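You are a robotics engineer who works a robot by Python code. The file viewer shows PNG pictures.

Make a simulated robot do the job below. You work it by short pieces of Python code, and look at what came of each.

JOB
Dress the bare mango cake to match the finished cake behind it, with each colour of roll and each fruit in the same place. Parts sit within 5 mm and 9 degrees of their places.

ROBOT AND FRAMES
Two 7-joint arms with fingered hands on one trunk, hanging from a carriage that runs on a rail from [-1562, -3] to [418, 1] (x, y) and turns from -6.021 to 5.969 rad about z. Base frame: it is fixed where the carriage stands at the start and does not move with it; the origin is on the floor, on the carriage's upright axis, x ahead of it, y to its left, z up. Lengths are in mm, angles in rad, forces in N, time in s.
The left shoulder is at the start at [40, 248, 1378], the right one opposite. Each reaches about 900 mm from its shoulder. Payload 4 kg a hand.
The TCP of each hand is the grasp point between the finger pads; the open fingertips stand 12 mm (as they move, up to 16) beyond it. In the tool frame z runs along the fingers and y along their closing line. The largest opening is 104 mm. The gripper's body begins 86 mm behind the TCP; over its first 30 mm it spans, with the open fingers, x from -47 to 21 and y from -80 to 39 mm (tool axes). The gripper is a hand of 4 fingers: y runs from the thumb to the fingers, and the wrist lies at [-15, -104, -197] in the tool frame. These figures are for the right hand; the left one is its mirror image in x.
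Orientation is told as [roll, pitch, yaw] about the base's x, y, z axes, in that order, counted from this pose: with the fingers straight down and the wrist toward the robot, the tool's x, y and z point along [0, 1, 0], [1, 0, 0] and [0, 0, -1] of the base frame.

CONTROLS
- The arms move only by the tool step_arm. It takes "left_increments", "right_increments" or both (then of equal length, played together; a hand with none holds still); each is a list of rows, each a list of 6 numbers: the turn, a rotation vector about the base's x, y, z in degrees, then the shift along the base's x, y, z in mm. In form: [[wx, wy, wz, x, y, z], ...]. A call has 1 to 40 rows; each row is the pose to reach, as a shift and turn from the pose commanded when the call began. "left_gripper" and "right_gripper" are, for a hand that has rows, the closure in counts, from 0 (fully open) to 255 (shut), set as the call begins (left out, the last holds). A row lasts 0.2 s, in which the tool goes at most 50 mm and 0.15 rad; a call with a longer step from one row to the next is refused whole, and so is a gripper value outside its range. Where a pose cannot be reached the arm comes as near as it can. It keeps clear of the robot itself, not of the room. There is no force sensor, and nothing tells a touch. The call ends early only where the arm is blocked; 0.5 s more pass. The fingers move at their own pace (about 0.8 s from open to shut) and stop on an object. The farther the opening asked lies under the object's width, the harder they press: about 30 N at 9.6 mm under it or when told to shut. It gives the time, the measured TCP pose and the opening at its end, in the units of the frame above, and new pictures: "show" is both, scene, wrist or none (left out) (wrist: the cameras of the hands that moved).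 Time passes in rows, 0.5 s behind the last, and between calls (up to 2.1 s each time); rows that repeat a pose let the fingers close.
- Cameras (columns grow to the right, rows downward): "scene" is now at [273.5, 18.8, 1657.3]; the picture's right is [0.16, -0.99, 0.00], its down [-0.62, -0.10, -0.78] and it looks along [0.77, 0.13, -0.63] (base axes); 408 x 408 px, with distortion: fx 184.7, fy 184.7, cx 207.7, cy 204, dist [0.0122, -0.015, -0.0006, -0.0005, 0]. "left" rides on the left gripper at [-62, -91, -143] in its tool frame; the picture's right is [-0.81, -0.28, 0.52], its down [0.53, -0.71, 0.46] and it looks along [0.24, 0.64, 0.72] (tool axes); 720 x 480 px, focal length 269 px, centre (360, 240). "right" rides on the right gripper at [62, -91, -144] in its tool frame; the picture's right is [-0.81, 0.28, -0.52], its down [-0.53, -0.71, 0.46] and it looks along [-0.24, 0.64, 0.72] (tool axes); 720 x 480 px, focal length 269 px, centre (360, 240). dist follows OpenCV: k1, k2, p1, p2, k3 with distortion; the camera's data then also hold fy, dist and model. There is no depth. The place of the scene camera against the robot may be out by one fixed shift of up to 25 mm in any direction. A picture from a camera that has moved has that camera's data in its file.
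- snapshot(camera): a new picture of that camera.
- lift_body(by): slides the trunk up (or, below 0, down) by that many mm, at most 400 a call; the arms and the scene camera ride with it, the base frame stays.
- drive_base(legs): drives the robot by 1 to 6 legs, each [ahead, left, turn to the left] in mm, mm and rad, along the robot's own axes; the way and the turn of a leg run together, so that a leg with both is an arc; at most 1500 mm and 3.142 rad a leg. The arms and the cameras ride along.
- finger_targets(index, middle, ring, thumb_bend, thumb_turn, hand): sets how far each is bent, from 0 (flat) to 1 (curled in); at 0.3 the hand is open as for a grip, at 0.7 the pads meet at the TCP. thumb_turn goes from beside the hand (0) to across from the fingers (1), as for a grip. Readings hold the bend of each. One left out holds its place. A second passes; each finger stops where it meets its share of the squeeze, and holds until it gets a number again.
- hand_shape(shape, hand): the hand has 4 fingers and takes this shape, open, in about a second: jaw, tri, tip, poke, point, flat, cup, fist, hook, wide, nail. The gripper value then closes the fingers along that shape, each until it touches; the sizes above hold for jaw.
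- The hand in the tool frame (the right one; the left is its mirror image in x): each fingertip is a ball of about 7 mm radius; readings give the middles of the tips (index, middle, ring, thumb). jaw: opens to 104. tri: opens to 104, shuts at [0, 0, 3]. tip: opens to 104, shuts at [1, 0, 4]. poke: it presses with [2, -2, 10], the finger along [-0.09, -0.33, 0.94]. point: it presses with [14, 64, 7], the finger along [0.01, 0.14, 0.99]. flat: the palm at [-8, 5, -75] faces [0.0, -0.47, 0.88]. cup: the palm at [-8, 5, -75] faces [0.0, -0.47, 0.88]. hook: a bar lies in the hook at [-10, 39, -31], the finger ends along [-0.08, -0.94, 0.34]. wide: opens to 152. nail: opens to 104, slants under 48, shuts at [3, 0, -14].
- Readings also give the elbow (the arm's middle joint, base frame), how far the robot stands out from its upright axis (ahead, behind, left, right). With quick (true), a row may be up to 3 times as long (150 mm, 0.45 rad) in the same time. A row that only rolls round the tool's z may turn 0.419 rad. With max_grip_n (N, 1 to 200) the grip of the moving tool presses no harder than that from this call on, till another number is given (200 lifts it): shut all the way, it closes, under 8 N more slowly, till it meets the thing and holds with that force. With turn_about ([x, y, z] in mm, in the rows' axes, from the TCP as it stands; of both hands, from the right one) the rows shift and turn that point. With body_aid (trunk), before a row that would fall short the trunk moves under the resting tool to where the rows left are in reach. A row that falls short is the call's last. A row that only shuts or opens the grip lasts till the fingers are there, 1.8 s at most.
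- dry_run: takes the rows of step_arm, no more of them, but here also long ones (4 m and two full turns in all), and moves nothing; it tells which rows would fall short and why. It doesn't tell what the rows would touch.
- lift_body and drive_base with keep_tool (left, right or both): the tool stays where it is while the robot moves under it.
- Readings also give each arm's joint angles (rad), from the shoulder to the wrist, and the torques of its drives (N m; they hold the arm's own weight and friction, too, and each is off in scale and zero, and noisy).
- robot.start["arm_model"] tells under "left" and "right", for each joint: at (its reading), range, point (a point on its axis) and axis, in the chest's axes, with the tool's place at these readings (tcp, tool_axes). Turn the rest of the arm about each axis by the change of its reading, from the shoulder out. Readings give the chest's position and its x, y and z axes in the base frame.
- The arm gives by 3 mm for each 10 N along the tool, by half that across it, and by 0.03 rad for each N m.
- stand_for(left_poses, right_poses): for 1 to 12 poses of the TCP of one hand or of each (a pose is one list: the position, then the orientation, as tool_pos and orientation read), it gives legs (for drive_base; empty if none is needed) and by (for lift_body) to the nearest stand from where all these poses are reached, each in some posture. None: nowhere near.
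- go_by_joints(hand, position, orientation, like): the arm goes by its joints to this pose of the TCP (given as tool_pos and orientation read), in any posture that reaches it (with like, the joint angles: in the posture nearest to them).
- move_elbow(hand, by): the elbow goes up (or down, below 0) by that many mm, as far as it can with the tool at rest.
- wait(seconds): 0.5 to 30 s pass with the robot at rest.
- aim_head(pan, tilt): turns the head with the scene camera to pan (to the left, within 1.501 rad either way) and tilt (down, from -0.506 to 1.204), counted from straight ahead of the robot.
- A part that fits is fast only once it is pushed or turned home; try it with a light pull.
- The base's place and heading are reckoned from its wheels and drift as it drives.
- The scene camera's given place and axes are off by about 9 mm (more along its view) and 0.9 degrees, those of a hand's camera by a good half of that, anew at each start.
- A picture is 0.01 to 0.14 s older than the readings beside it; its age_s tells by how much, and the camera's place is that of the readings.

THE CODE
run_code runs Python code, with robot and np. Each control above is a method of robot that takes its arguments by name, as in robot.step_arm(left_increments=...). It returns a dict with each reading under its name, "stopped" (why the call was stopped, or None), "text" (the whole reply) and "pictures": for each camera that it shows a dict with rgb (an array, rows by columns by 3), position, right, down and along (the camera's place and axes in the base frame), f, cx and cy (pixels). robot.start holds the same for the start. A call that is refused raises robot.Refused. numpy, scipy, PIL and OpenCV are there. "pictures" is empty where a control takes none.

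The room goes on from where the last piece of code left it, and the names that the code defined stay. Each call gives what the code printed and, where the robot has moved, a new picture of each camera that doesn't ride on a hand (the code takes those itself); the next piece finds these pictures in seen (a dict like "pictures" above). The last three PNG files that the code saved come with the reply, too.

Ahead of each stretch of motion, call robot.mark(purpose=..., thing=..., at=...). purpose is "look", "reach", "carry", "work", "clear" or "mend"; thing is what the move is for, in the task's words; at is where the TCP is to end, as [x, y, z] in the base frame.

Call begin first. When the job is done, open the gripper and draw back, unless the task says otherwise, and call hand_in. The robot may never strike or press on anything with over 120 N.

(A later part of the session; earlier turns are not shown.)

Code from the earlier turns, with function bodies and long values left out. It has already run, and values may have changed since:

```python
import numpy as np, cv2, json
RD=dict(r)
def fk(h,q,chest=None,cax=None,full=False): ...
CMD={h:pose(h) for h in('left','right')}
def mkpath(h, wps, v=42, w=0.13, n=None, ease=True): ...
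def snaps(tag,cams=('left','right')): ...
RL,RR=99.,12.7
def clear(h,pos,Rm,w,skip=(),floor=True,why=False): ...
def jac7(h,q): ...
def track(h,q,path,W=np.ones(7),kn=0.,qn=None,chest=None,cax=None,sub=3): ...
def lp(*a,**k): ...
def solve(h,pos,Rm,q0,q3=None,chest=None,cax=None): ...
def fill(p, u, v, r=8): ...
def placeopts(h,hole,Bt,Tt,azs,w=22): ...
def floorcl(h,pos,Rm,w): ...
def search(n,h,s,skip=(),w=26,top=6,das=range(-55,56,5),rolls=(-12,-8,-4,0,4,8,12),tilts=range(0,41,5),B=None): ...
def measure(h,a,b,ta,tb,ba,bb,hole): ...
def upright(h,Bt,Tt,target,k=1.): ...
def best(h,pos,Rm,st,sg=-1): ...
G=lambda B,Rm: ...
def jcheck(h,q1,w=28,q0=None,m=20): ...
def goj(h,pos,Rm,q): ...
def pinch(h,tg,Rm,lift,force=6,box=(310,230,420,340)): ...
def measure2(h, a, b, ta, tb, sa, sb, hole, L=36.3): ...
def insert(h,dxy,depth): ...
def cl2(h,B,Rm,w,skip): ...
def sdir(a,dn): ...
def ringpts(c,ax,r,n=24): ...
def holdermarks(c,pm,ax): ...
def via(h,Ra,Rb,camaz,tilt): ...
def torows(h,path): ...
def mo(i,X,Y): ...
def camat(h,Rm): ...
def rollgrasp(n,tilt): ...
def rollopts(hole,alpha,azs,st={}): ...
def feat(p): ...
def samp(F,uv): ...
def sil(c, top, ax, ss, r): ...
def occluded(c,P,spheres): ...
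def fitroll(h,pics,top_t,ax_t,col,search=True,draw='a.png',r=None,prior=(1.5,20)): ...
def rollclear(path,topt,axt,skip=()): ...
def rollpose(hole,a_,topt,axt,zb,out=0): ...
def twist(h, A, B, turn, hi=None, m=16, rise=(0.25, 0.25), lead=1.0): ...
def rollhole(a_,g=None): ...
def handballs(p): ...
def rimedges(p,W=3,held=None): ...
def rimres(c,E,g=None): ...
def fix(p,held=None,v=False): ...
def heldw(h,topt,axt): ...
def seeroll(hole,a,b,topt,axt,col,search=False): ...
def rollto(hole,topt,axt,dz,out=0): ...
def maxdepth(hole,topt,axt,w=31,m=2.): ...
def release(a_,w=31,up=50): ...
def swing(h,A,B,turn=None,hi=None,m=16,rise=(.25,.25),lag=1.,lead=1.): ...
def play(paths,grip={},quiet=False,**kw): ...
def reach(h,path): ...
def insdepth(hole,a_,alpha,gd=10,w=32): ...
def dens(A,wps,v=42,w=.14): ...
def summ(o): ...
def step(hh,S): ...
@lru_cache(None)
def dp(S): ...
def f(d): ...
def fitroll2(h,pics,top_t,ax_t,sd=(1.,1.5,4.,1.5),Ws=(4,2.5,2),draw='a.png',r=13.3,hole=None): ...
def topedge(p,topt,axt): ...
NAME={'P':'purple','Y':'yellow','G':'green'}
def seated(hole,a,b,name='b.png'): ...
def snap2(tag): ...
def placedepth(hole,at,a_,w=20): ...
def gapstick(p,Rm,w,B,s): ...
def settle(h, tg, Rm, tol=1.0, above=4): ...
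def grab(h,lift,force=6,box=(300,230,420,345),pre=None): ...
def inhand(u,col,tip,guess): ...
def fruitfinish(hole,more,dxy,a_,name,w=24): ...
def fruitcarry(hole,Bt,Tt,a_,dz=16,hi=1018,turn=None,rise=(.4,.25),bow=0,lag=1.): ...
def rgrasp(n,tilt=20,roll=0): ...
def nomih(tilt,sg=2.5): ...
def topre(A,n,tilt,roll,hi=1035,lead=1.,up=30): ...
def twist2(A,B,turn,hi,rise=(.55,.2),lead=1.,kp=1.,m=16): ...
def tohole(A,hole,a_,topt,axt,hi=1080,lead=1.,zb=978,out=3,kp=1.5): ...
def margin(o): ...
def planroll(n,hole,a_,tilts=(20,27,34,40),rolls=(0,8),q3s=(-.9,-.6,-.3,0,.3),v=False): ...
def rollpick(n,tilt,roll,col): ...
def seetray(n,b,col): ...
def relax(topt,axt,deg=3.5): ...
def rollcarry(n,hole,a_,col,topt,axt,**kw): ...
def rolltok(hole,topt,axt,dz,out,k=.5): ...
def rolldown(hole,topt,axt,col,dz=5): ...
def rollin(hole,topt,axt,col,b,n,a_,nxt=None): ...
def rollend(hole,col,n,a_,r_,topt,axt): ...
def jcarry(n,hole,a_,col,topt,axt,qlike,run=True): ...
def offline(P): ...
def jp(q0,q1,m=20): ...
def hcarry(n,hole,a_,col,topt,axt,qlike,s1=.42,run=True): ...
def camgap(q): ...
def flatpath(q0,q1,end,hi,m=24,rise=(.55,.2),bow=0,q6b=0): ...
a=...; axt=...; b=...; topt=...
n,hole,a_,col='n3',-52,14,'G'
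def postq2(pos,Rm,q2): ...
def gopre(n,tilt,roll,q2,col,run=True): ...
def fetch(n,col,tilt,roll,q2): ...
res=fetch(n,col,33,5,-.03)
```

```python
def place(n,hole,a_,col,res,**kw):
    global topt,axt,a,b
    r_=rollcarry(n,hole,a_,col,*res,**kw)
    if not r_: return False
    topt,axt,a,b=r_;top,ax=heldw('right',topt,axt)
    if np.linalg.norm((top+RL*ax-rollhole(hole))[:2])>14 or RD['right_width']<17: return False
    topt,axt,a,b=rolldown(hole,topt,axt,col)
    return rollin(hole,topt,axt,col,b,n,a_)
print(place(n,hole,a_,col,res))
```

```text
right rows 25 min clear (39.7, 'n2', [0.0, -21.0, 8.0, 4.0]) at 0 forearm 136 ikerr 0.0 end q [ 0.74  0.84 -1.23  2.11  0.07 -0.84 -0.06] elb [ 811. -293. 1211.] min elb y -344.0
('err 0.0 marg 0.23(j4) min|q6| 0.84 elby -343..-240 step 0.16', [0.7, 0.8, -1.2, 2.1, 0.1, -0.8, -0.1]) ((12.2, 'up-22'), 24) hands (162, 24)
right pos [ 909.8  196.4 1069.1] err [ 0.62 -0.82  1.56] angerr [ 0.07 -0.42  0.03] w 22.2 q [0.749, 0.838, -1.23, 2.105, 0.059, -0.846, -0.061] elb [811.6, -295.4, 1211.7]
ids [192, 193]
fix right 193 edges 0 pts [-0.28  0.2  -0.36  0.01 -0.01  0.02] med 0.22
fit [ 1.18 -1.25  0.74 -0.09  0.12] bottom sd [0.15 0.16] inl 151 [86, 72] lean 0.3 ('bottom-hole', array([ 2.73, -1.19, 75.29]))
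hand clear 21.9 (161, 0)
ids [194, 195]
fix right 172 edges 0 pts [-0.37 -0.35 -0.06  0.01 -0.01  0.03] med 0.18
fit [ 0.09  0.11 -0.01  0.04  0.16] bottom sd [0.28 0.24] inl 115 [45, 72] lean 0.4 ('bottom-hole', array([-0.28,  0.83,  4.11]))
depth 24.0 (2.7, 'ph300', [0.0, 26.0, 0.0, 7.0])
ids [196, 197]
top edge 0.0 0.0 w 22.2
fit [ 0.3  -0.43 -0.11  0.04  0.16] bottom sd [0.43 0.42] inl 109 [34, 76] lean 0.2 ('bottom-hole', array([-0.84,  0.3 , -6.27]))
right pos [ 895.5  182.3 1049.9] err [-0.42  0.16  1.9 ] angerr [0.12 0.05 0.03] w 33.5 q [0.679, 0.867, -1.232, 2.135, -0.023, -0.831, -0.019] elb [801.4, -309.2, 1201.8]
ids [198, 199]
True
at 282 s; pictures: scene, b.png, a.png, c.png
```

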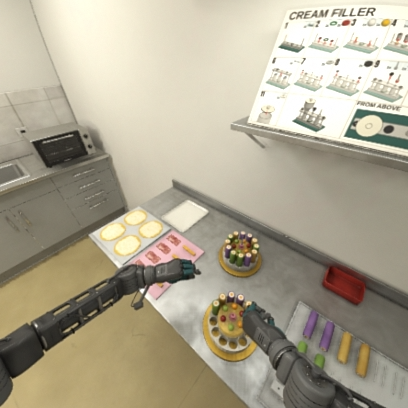

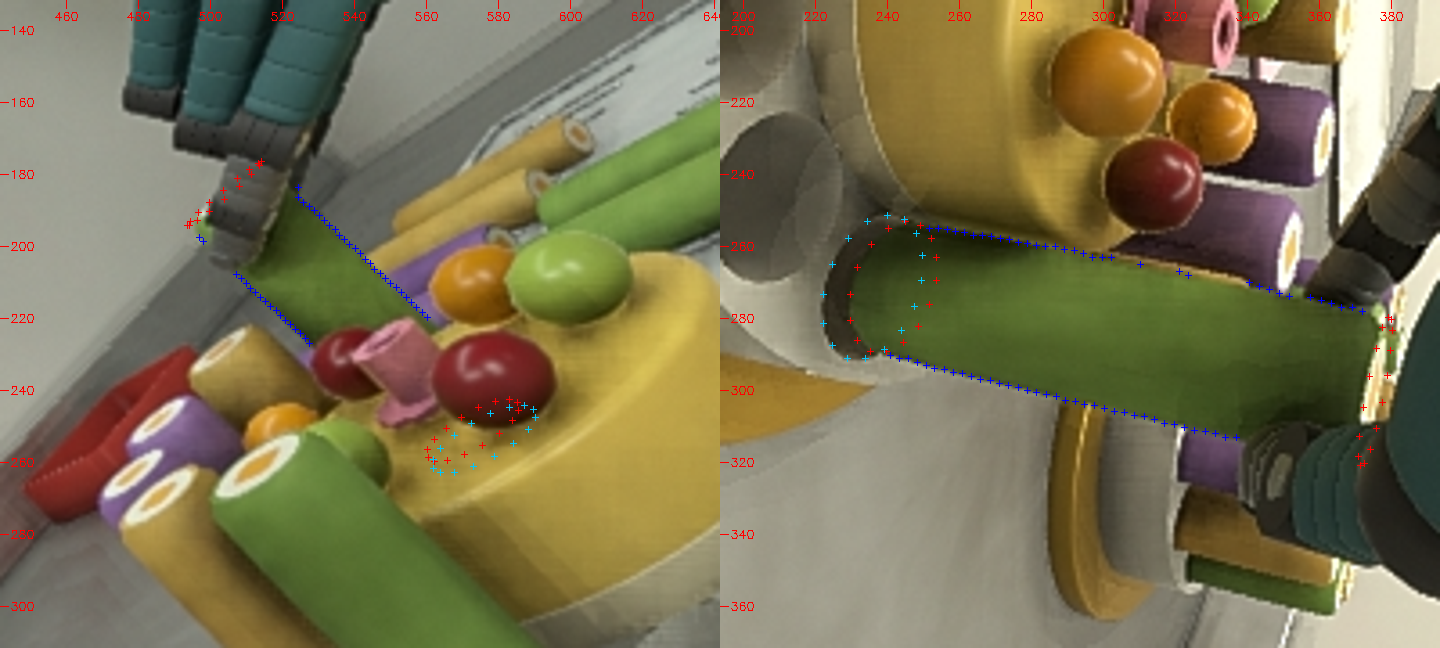

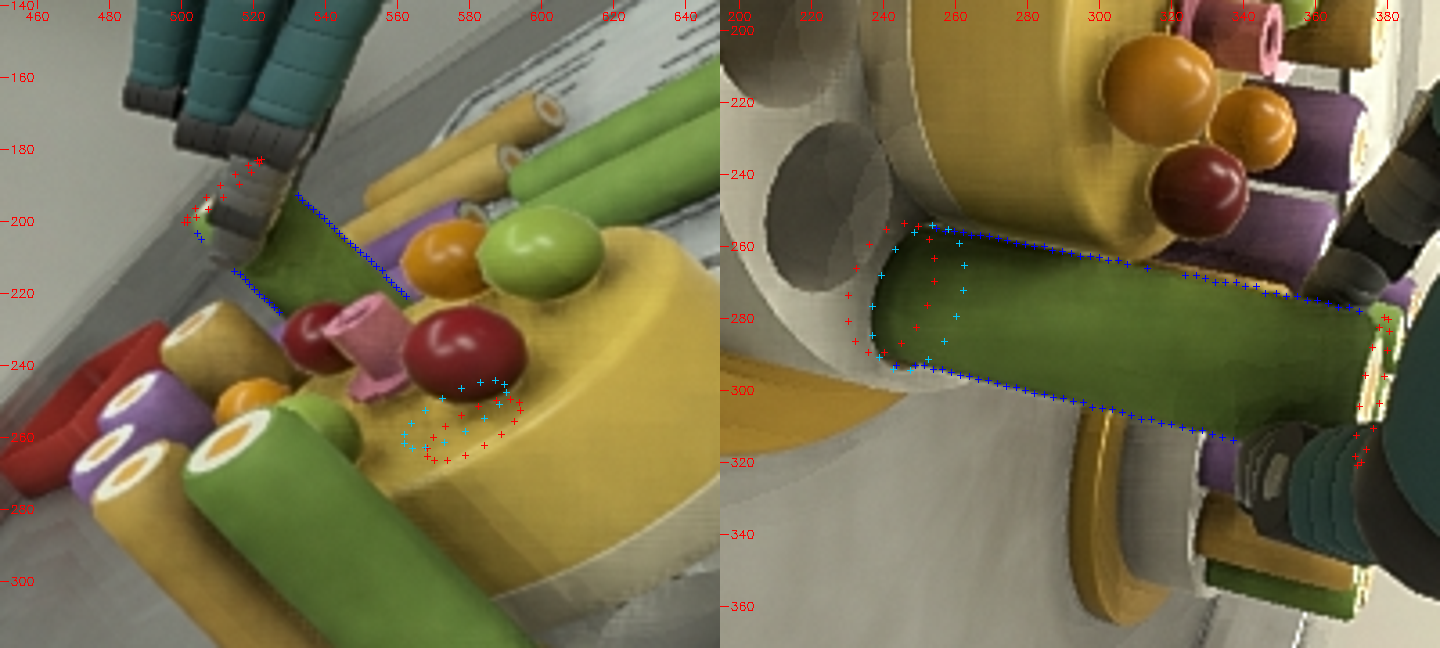

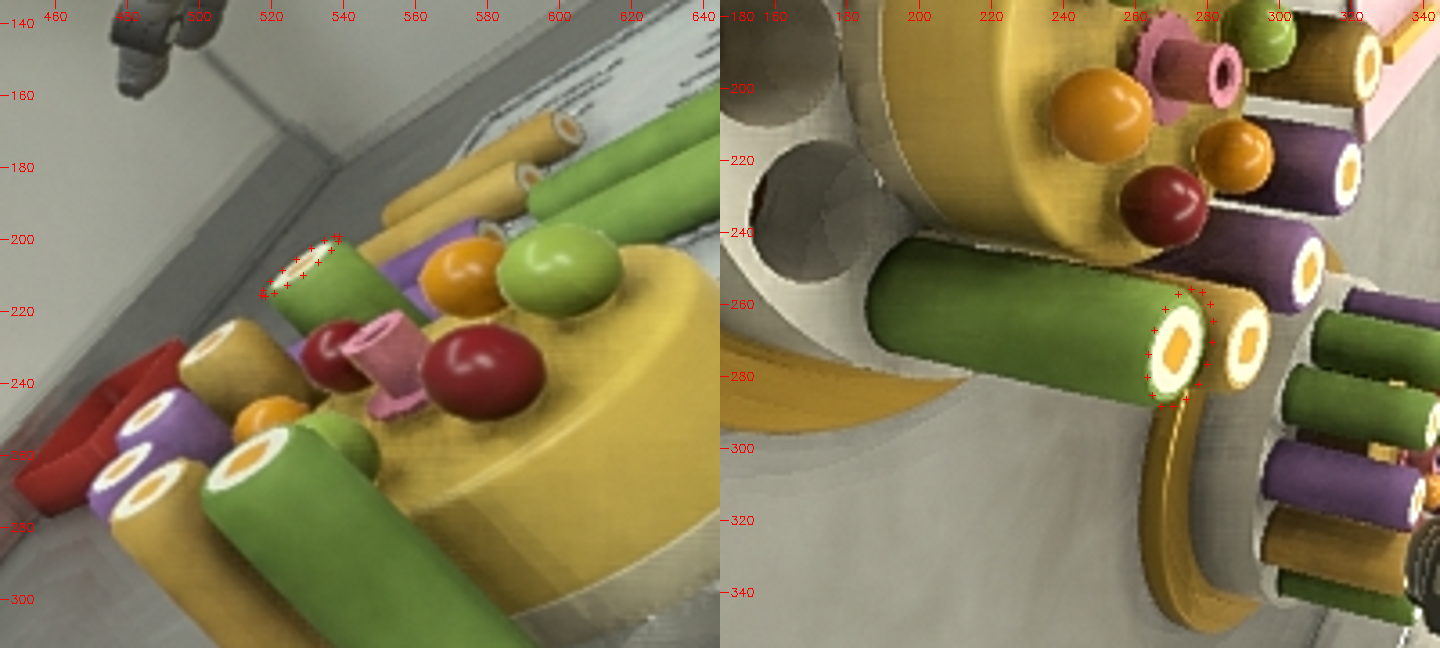

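```python
n,hole,a_,col='f4',-82,5,'Y';print([insdepth(hole,x,54,w=35) for x in(-5,0,5,10)])
res=fetch(n,col,33,4,.1);print(res)
```

```text
[28, 27, 26, 25]
grasp clear (3.9, 'tray', [0.0, 25.0, 4.0, 7.0])
up 45 clear 30 off 121 [-0.05  0.1   0.07  1.81 -0.66 -1.59  2.2 ] ('err 0.0 marg 0.46(j6) min|q6| 1.50 elby -213..-212 step 0.06', [-0.1, 0.1, 0.1, 1.7, -0.7, -1.5, 2.3])
right pos [1010.2 -141.7  930. ] err [-1.48  0.02  0.63] angerr [ 0.07 -0.23  0.03] w 33.5 q [-0.052, 0.056, 0.103, 1.819, -0.7, -1.564, 2.162] elb [573.0, -203.2, 1054.0]
t 285.5
ids [200]
fit [-0.41  0.35  0.01  0.09  0.25] bottom sd [0.   0.31] inl 77 [77] lean 90.0 
tray shift [0.   0.37 0.37] [1. 0. 0.]
ids [201]
err [-0.45 -0.6  -0.49] 33.5
ids [202]
tcp-target [-0.37 -0.57 -0.8 ] w 22.0
lifted width 21.7
ids [203]
fit [-0.34  0.62 -0.39  0.87  0.23] bottom sd [0.16 0.8 ] inl 82 [82] lean 83.6 
[-7.1  -0.19 -4.09] [ 0.77 -0.01  0.63] sag 6.4 top edge 1.4000000000000092
(array([-7.1 , -0.19, -4.09]), array([ 0.77, -0.01,  0.63]))
at 289 s; pictures: scene, b.png, a.png
```

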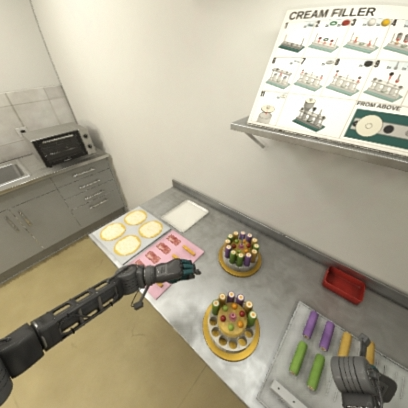

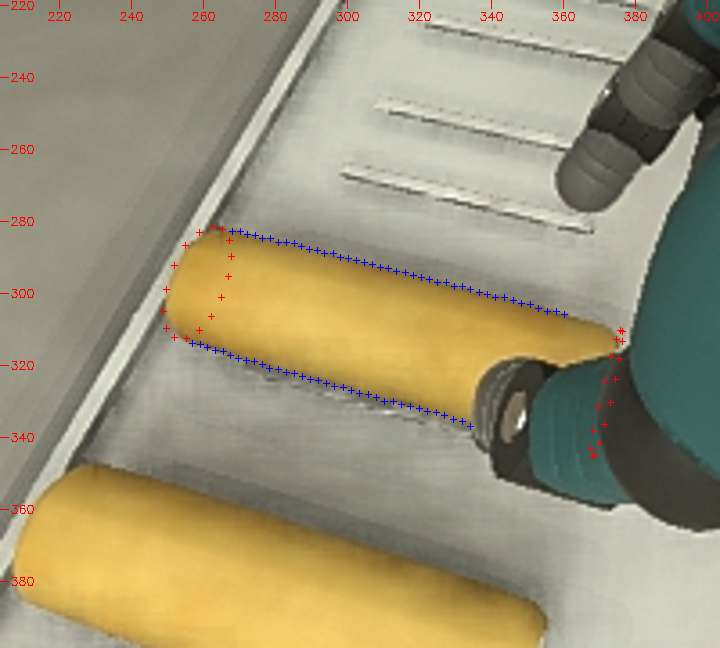

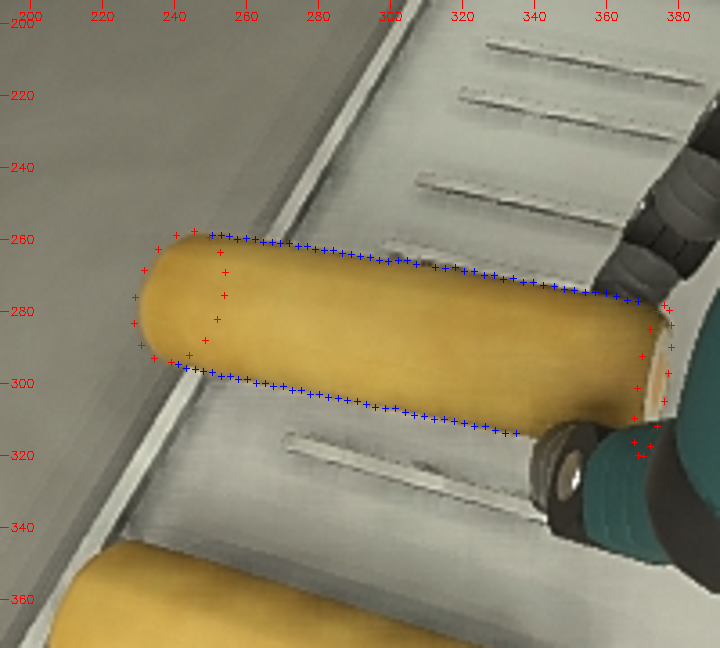

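```python
a_=0;print(place(n,hole,a_,col,res))
```

```text
right rows 24 min clear (39.2, 'f3', [0.0, -21.0, 8.0, 4.0]) at 0 forearm 131 ikerr 0.0 end q [ 0.55  0.68 -1.11  2.17 -0.17 -1.2  -0.  ] elb [ 777. -268. 1155.] min elb y -342.0
('err 0.0 marg 0.30(j4) min|q6| 1.18 elby -341..-253 step 0.14', [0.6, 0.7, -1.1, 2.2, -0.2, -1.2, -0.0]) ((12.0, 'up-52'), 22) hands (168, 23)
right pos [ 877.7  184.5 1068.4] err [ 0.58  0.94 -0.43] angerr [-0.06 -0.27  0.14] w 21.6 q [0.555, 0.681, -1.117, 2.176, -0.164, -1.197, -0.003] elb [775.5, -267.4, 1158.8]
ids [204, 205]
fix right 168 edges 0 pts [-0.69 -0.66 -0.12 -0.03  0.01  0.07] med 0.15
fit [ 1.04 -1.04  0.32  0.45  0.12] bottom sd [0.15 0.15] inl 147 [85, 65] lean 0.6 ('bottom-hole', array([ 1.  , -2.82, 74.33]))
hand clear 25.4 (168, 0)
ids [206, 207]
fix right 152 edges 0 pts [-0.64  0.12 -0.   -0.01 -0.01  0.05] med 0.22
fit [-0.06 -0.2  -0.02  0.14  0.21] bottom sd [0.34 0.2 ] inl 115 [43, 74] lean 0.2 ('bottom-hole', array([ 0.56, -2.1 ,  5.29]))
depth 27.0 (2.7, 'ph240', [1.0, 32.0, -6.0, 8.0])
ids [208, 209]
top edge 0.2 0.2 w 21.6
fit [-0.14  0.26  0.8   0.44  0.16] bottom sd [0.63 0.4 ] inl 68 [29, 48] lean 0.9 ('bottom-hole', array([-1.57, -0.1 , -8.1 ]))
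right pos [ 863.3  173.3 1047.2] err [-0.14 -0.89 -0.8 ] angerr [0.18 0.06 0.04] w 33.2 q [0.485, 0.695, -1.131, 2.182, -0.253, -1.166, 0.042] elb [764.9, -278.7, 1149.3]
ids [210, 211]
True
at 301 s; pictures: scene, b.png, a.png, c.png
```

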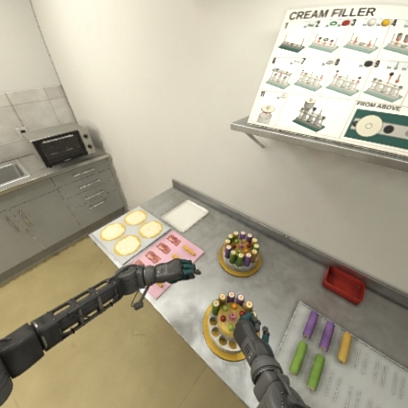

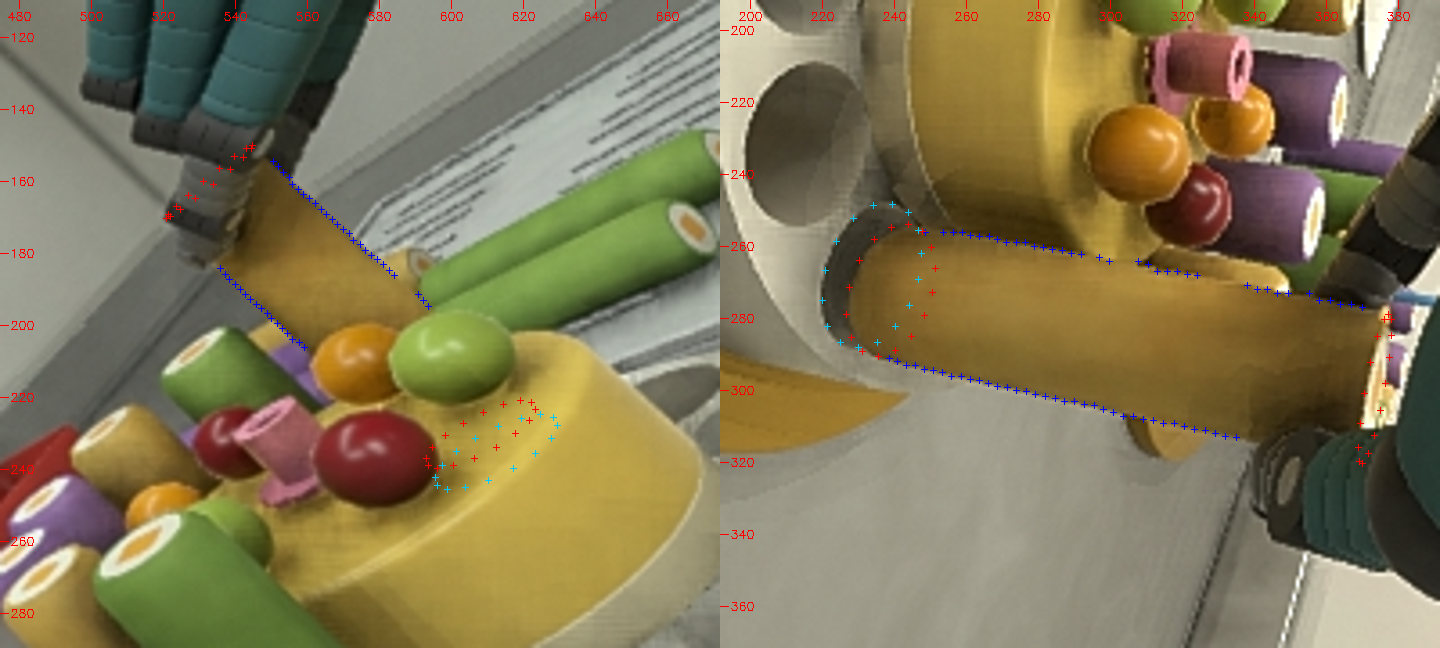

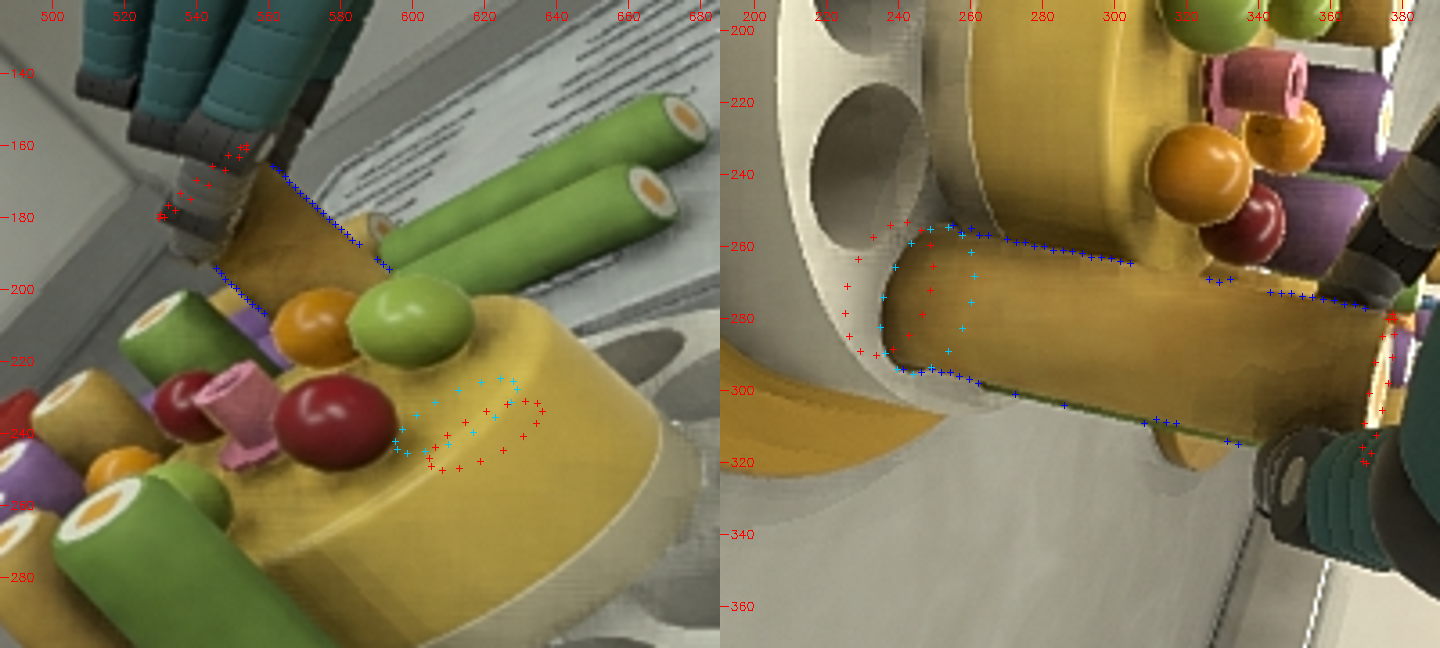

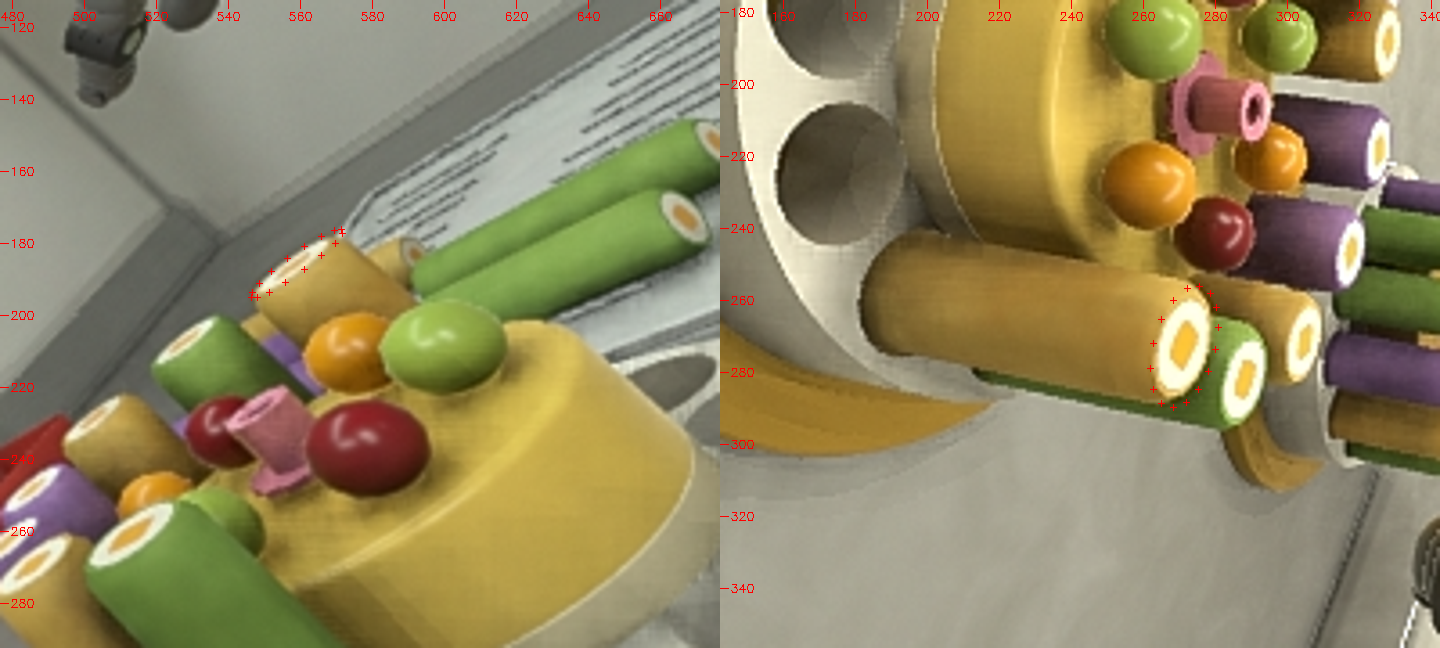

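```python
n,hole,a_,col='n2',-142,0,'G'
for tilt,roll in((33,5),(33,8)):
    tg,Rg=rgrasp(n,tilt,roll)
    for q2 in(-.2,-.12,-.05):
        q1=postq2(tg+[0,0,60],Rg,q2);tt,ax=nomih(tilt);A=(tg+[0,0,40],Rg);o=track('right',q1,[A,(tg,Rg),A]+tohole(A,hole,a_,tt,ax))
        print(tilt,roll,q1.round(2),fk('right',q1,full=True)[2][3].round(),clear('right',tg,Rg,34,(n,),True,True)[:2],summ(o))
res=fetch(n,col,33,6,-.1);print(res)
```

```text
33 5 [-0.21 -0.2  -0.17  1.97 -1.01 -1.69  2.27] [ 486. -148. 1061.] (3.5, 'tray') ('err 0.0 marg 0.21(j2) min|q6| 1.17 elby -269..-150 step 0.16', [0.3, 0.4, -1.0, 2.2, -0.4, -1.3, -0.2])
33 5 [-0.19 -0.12 -0.21  1.97 -0.94 -1.75  2.31] [ 502. -167. 1057.] (3.5, 'tray') ('err 0.0 marg 0.28(j2) min|q6| 1.24 elby -273..-168 step 0.15', [0.4, 0.5, -1.0, 2.2, -0.3, -1.3, -0.2])
33 5 [-0.17 -0.05 -0.26  1.97 -0.89 -1.81  2.36] [ 517. -183. 1054.] (3.5, 'tray') ('err 0.0 marg 0.23(j6) min|q6| 1.29 elby -275..-184 step 0.14', [0.4, 0.5, -1.1, 2.2, -0.3, -1.3, -0.1])
33 8 [-0.22 -0.2  -0.15  2.   -0.96 -1.67  2.28] [ 483. -151. 1062.] (2.2, 'tray') ('err 0.0 marg 0.21(j2) min|q6| 1.17 elby -270..-153 step 0.15', [0.3, 0.4, -1.0, 2.2, -0.4, -1.3, -0.2])
33 8 [-0.21 -0.12 -0.2   2.   -0.9  -1.73  2.32] [ 498. -170. 1057.] (2.2, 'tray') ('err 0.0 marg 0.28(j2) min|q6| 1.24 elby -274..-172 step 0.14', [0.4, 0.5, -1.0, 2.2, -0.3, -1.3, -0.2])
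33 8 [-0.19 -0.05 -0.24  2.   -0.84 -1.78  2.37] [ 513. -186. 1054.] (2.2, 'tray') ('err 0.0 marg 0.25(j6) min|q6| 1.29 elby -276..-188 step 0.14', [0.4, 0.5, -1.1, 2.2, -0.3, -1.3, -0.1])
grasp clear (3.0, 'tray', [0.0, 25.0, 4.0, 7.0])
up 45 clear 29 off 46 [-0.2  -0.1  -0.21  1.95 -0.91 -1.73  2.36] ('err 0.0 marg 0.30(j2) min|q6| 1.64 elby -176..-175 step 0.06', [-0.2, -0.1, -0.2, 1.8, -0.9, -1.6, 2.5])
right pos [886.3 -29.  928.4] err [-0.58  1.02 -0.95] angerr [-0.1  -0.23 -0.04] w 33.2 q [-0.171, -0.005, -0.276, 1.943, -0.831, -1.799, 2.423] elb [522.6, -197.1, 1052.0]
t 304.5
ids [212]
fit [-0.08  0.33  0.    0.17  0.22] bottom sd [0.  0.3] inl 77 [77] lean 90.0 
tray shift [0.   0.01 0.34] [1. 0. 0.]
ids [213]
err [-0.93  0.7  -0.1 ] 33.2
ids [214]
tcp-target [-0.9   0.66  0.06] w 23.7
lifted width 23.8
ids [215]
fit [-0.56  0.24  0.12  0.62  0.25] bottom sd [0.16 0.74] inl 83 [83] lean 84.2 
[-7.36 -0.45 -2.8 ] [ 0.78 -0.01  0.63] sag 5.8 top edge 1.2000000000000082
(array([-7.36, -0.45, -2.8 ]), array([ 0.78, -0.01,  0.63]))
at 308 s; pictures: scene, b.png, a.png
```

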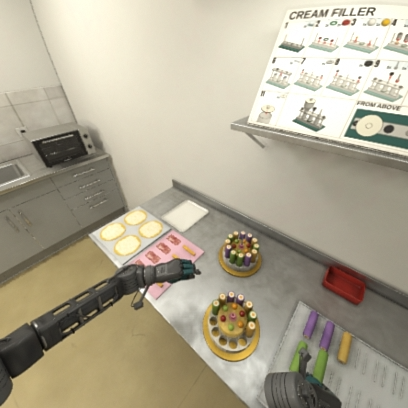

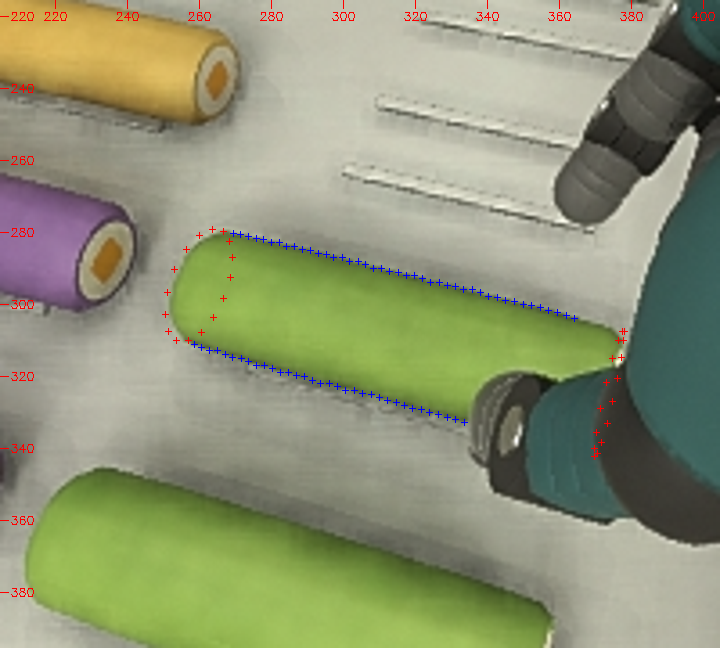

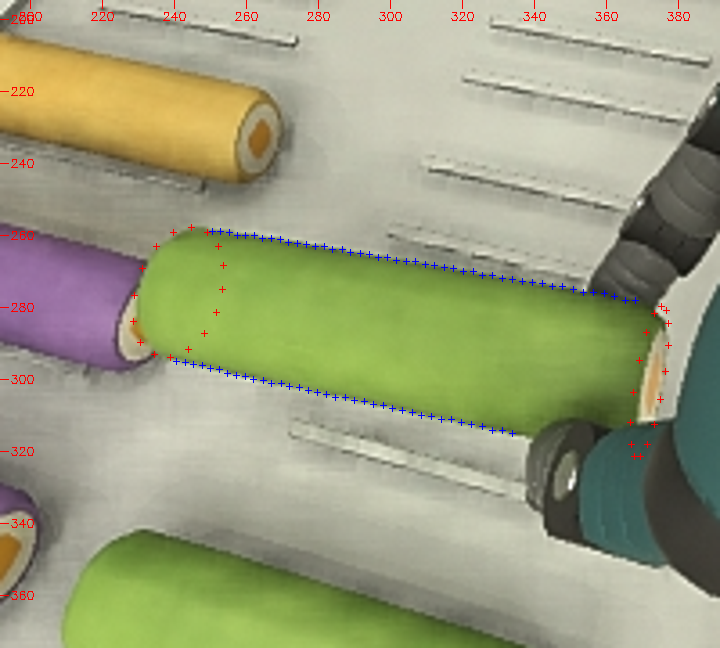

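```python
print(place(n,hole,a_,col,res))
```

```text
right rows 24 min clear (40.7, 'rack', [-30.0, 24.0, -33.0, 10.0]) at 0 forearm 135 ikerr 0.0 end q [ 0.46  0.51 -1.15  2.2  -0.32 -1.34 -0.06] elb [ 744. -229. 1117.] min elb y -275.0
('err 0.0 marg 0.20(j6) min|q6| 1.31 elby -275..-200 step 0.14', [0.5, 0.5, -1.2, 2.2, -0.3, -1.3, -0.1]) ((25.9, 'ph180'), 22) hands (159, 23)
right pos [ 810.1  209.4 1069.8] err [-1.77  0.21  0.44] angerr [-0.06 -0.07 -0.06] w 23.9 q [0.421, 0.483, -1.112, 2.194, -0.337, -1.326, -0.101] elb [732.8, -230.7, 1108.8]
ids [216, 217]
fix right 142 edges 0 pts [ 0.56 -0.19 -0.1  -0.01 -0.02  0.  ] med 0.22
fit [ 0.26 -0.2   0.83 -0.53  0.12] bottom sd [0.14 0.16] inl 151 [86, 71] lean 0.9 ('bottom-hole', array([-3.44, -1.27, 74.38]))
hand clear 34.5 (160, 0)
ids [218, 219]
fix right 127 edges 0 pts [-0.2  -0.07 -0.28 -0.   -0.    0.01] med 0.24
fit [-0.02  0.26 -0.1   0.06  0.17] bottom sd [0.16 0.15] inl 153 [71, 83] lean 0.4 ('bottom-hole', array([-0.9 , -0.44,  4.47]))
depth 28 (6.2, 'ph180', [0.0, 24.0, 4.0, 7.0])
ids [220, 221]
top edge 0.2 0.2 w 23.9
fit [-0.41  0.77  0.15  0.07  0.2 ] bottom sd [0.23 0.2 ] inl 133 [55, 79] lean 0.5 ('bottom-hole', array([-0.48,  0.61, -6.65]))
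right pos [ 803.1  198.7 1047.2] err [ 1.22  0.4  -0.8 ] angerr [-0.08  0.09  0.11] w 35.4 q [0.382, 0.513, -1.15, 2.189, -0.4, -1.3, -0.063] elb [729.7, -241.8, 1109.0]
ids [222, 223]
True
at 320 s; pictures: scene, b.png, a.png, c.png
```

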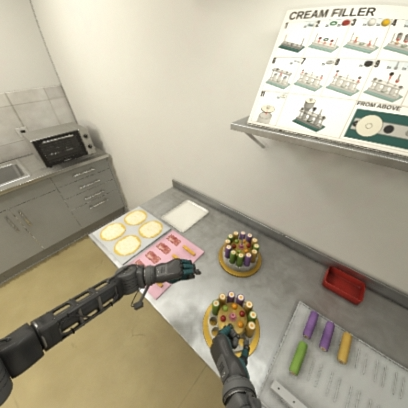

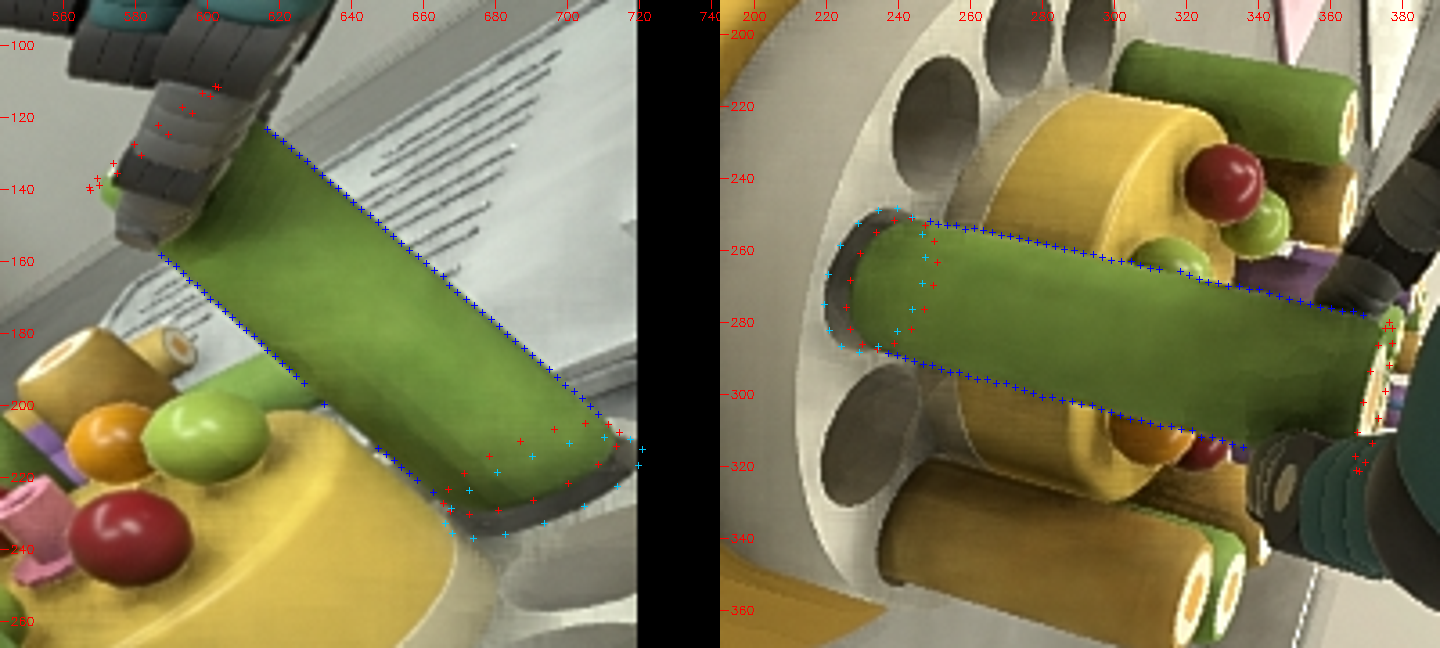

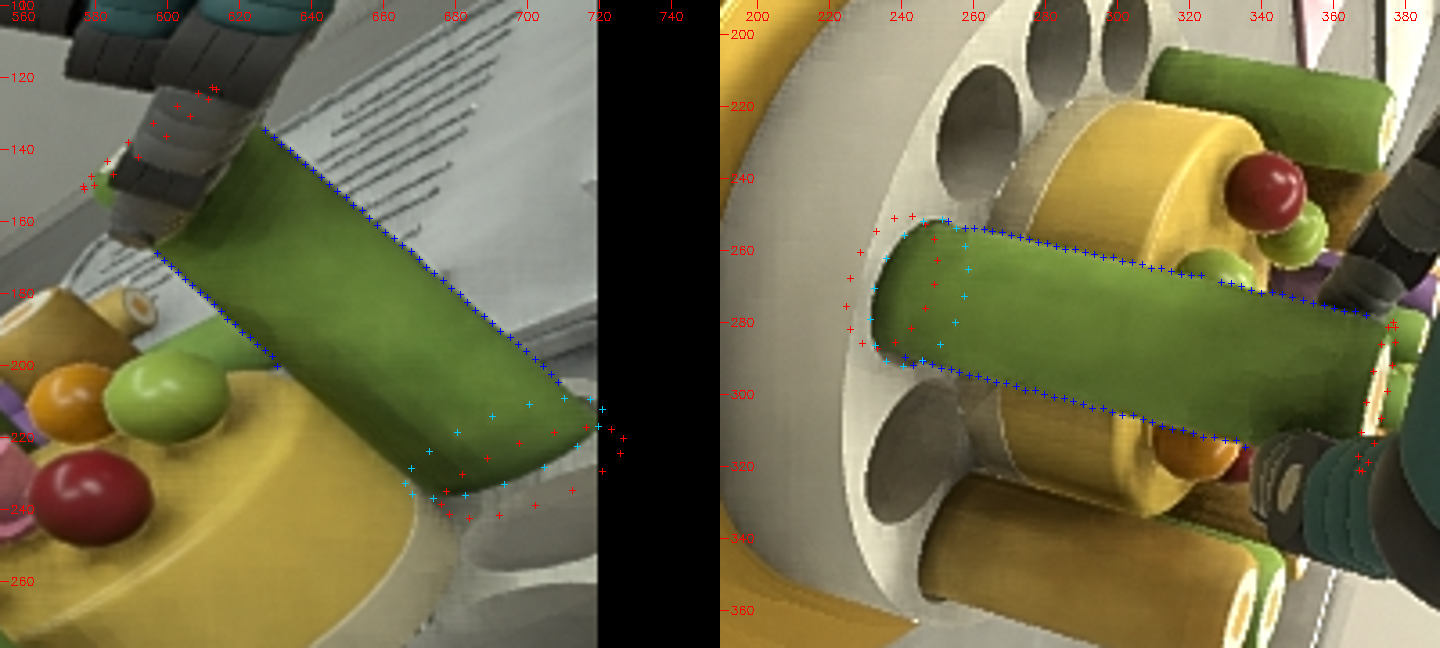

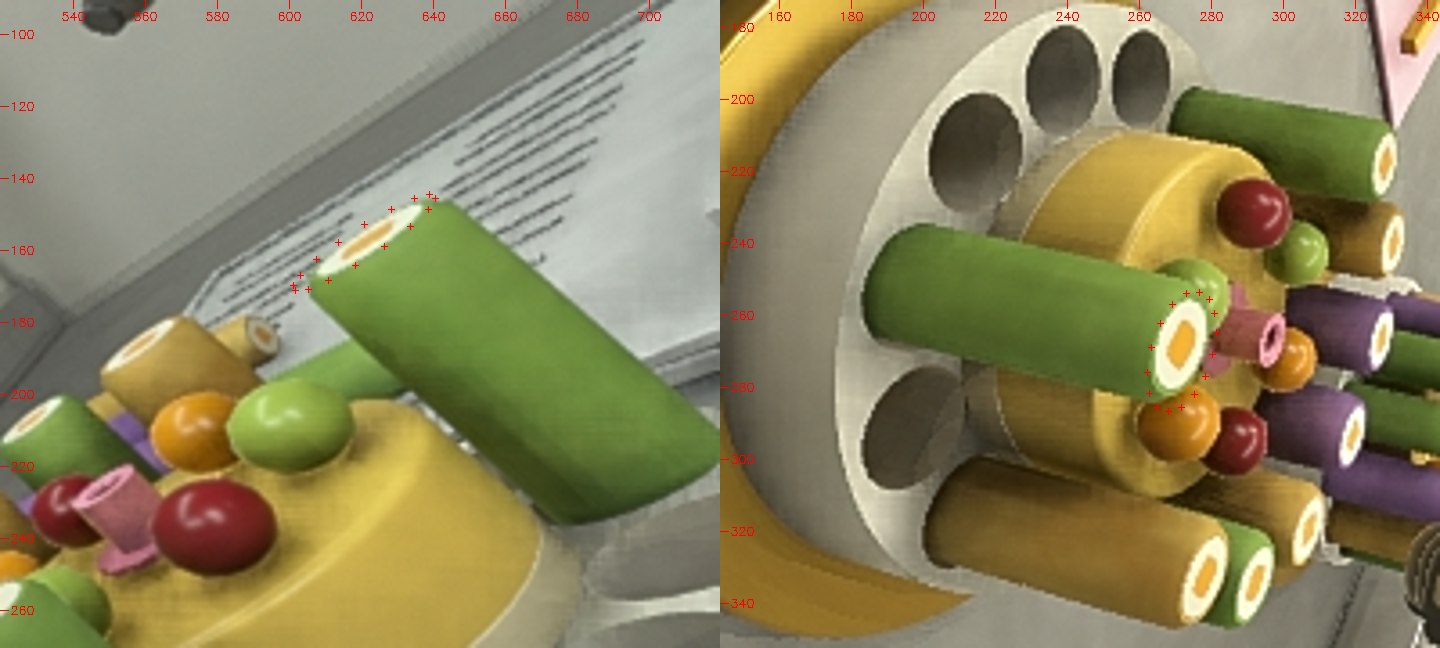

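```python
n,hole,a_,col='n1',-172,-22,'G';print([(x,insdepth(hole,x,54,w=35)) for x in(-30,-25,-20,-15,-10)])
for tilt,roll in((34,6),):
    tg,Rg=rgrasp(n,tilt,roll)
    for q2 in(-.25,-.18,-.1):
        q1=postq2(tg+[0,0,60],Rg,q2);tt,ax=nomih(tilt);A=(tg+[0,0,40],Rg);o=track('right',q1,[A,(tg,Rg),A]+tohole(A,hole,a_,tt,ax)+[rollpose(hole,a_,tt,ax,878)])
        print(tilt,roll,q1.round(2),fk('right',q1,full=True)[2][3].round(),clear('right',tg,Rg,35,(n,),True,True)[:2],summ(o))
res=fetch(n,col,34,6,-.2);print(res)
```

```text
[(-30, 31), (-25, 31), (-20, 31), (-15, 16), (-10, 15)]
34 6 [-0.11 -0.25 -0.24  1.84 -1.05 -1.73  2.36] [ 503. -119. 1064.] (2.9, 'rack') ('err 0.0 marg 0.16(j2) min|q6| 1.29 elby -165..-121 step 0.22', [0.1, 0.0, -0.9, 1.7, -0.9, -1.3, 0.0])
34 6 [-0.09 -0.18 -0.29  1.84 -0.99 -1.78  2.39] [ 518. -134. 1059.] (2.9, 'rack') ('err 0.0 marg 0.17(j6) min|q6| 1.37 elby -172..-126 step 0.21', [0.2, 0.1, -1.0, 1.7, -0.8, -1.4, 0.1])
34 6 [-0.06 -0.1  -0.34  1.84 -0.91 -1.85  2.44] [ 537. -151. 1055.] (2.9, 'rack') ('err 0.0 marg 0.08(j6) min|q6| 1.44 elby -179..-126 step 0.20', [0.3, 0.1, -1.1, 1.7, -0.7, -1.4, 0.2])
grasp clear (2.9, 'rack', [-32.0, 28.0, -56.0, 11.0])
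up 45 clear 25 off 65 [-0.1  -0.2  -0.26  1.81 -1.   -1.74  2.41] ('err 0.0 marg 0.21(j2) min|q6| 1.65 elby -134..-132 step 0.06', [-0.1, -0.2, -0.2, 1.7, -1.0, -1.7, 2.5])
right pos [885.2  24.7 929. ] err [-1.63 -1.18 -0.32] angerr [-0.04 -0.03 -0.13] w 35.4 q [-0.059, -0.063, -0.361, 1.806, -0.866, -1.843, 2.494] elb [545.9, -155.6, 1054.2]
t 323.3
ids [224]
fit [0.6  0.48 0.01 0.12 0.27] bottom sd [0.  0.3] inl 77 [77] lean 90.0 
tray shift [ 0.   -0.67  0.42] [1. 0. 0.]
ids [225]
err [ 1.01  1.52 -0.72] 35.4
ids [226]
tcp-target [ 1.11  1.75 -0.43] w 23.9
lifted width 24.2
ids [227]
fit [-0.11  1.08  0.15  0.25  0.21] bottom sd [0.16 0.76] inl 82 [82] lean 84.0 
[-8.03 -0.06 -5.22] [ 0.77 -0.    0.64] sag 6.0 top edge 1.8000000000000078
(array([-8.03, -0.06, -5.22]), array([ 0.77, -0.  ,  0.64]))
at 327 s; pictures: scene, b.png, a.png
```

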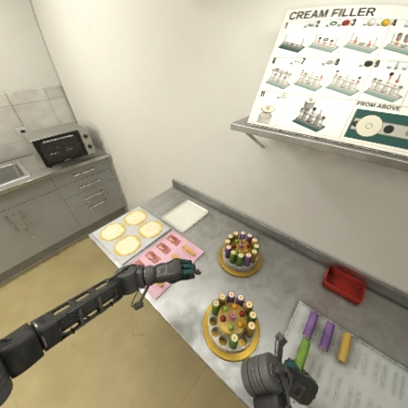

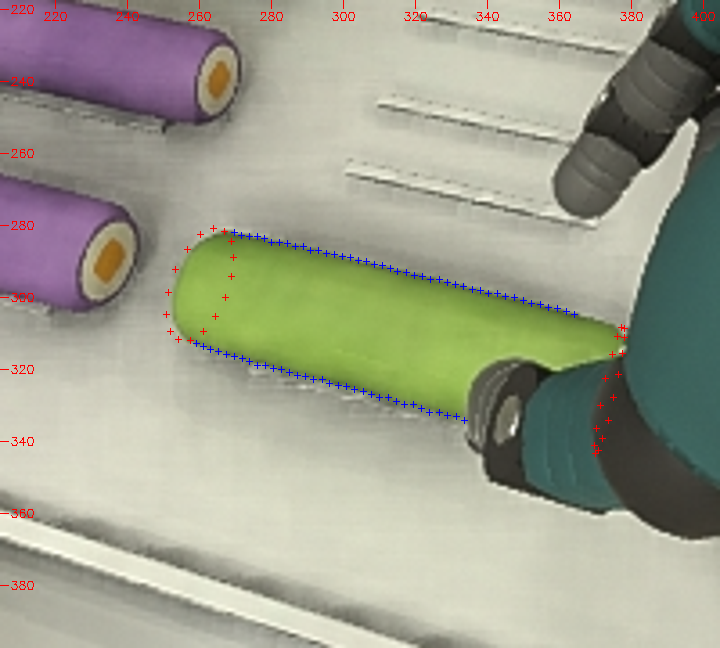

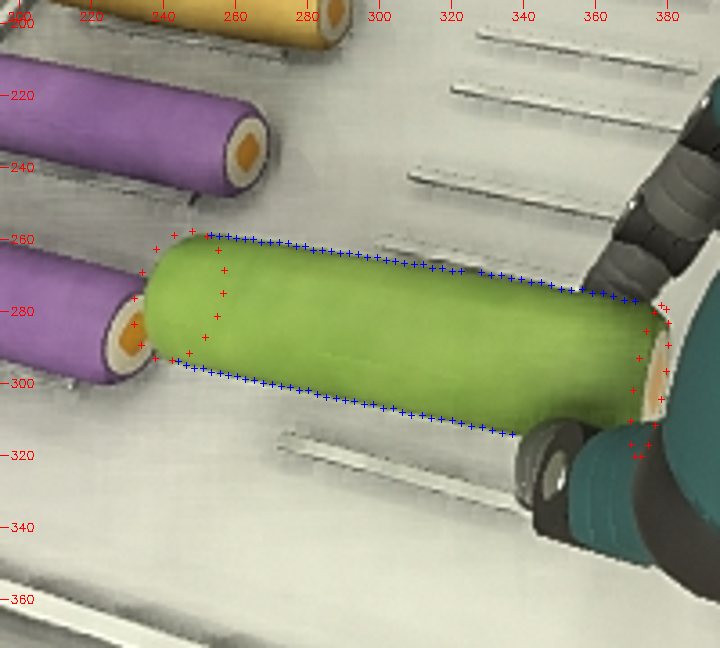

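```python
a_=-25;tt,ax=relax(*res)
for kp in(1.5,2.2):
    path=tohole(CMD['right'],hole,a_,tt,ax,kp=kp);o=track('right',RD['right_joint angles'],path+[rollpose(hole,a_,tt,ax,878)]);print(kp,summ(o),rollclear(path,tt,ax,(n,)),min(clear('right',p,R_,23,(n,),True,True) for p,R_ in path)[:2])
print(place(n,hole,a_,col,res,kp=2.2))
```

```text
1.5 ('err 0.0 marg 0.01(j6) min|q6| 1.51 elby -182..-118 step 0.21', [0.4, 0.1, -1.2, 1.7, -0.7, -1.5, 0.3]) ((12.2, 'up-142'), 21) (40.7, 'rack')
2.2 ('err 0.0 marg 0.02(j6) min|q6| 1.47 elby -178..-119 step 0.21', [0.3, 0.1, -1.1, 1.7, -0.7, -1.5, 0.2]) ((12.2, 'up-142'), 21) (40.4, 'rack')
right rows 22 min clear (40.4, 'rack', [-30.0, 24.0, -33.0, 10.0]) at 0 forearm 100 ikerr 0.0 end q [ 0.38  0.08 -1.08  1.89 -0.66 -1.65 -0.  ] elb [ 667. -120. 1082.] min elb y -179.0
('err 0.0 marg 0.02(j6) min|q6| 1.65 elby -178..-119 step 0.14', [0.4, 0.1, -1.1, 1.9, -0.7, -1.7, -0.0]) ((12.2, 'up-142'), 21) hands (115, 21)
right pos [ 798.6  243.1 1068. ] err [-0.64  1.07  0.58] angerr [ 0.14 -0.24  0.2 ] w 23.4 q [0.305, 0.035, -1.016, 1.892, -0.733, -1.593, -0.066] elb [643.5, -120.5, 1072.7]
ids [228, 229]
fix right 103 edges 0 pts [-0.13 -0.48 -0.19 -0.03  0.    0.02] med 0.04
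fit [ 0.48 -0.87  0.34 -0.86  0.2 ] bottom sd [0.17 0.17] inl 157 [84, 76] lean 1.0 ('bottom-hole', array([-1.94,  1.4 , 73.78]))
hand clear 21.6 (115, 0)
ids [230, 231]
fix right 94 edges 0 pts [-0.4  -0.74 -0.29 -0.01  0.01 -0.02] med 0.20
fit [-0.25  0.2   0.13 -0.01  0.16] bottom sd [0.18 0.13] inl 157 [74, 83] lean 0.3 ('bottom-hole', array([-2.24, -1.48,  4.96]))
depth 28 (2.7, 'up-142', [0.0, -25.0, 3.0, 8.0])
ids [232, 233]
top edge 0.8 0.8 w 23.4
fit [-0.01 -0.03  0.03 -0.08  0.31] bottom sd [0.26 0.16] inl 123 [47, 76] lean 0.4 ('bottom-hole', array([ 1.45, -0.33, -7.32]))
right pos [ 790.6  234.9 1048.5] err [-0.22 -1.86  0.5 ] angerr [0.09 0.02 0.37] w 33.8 q [0.279, 0.056, -1.037, 1.885, -0.74, -1.588, -0.04] elb [638.9, -129.0, 1067.8]
ids [234, 235]
True
at 338 s; pictures: scene, b.png, a.png, c.png
```

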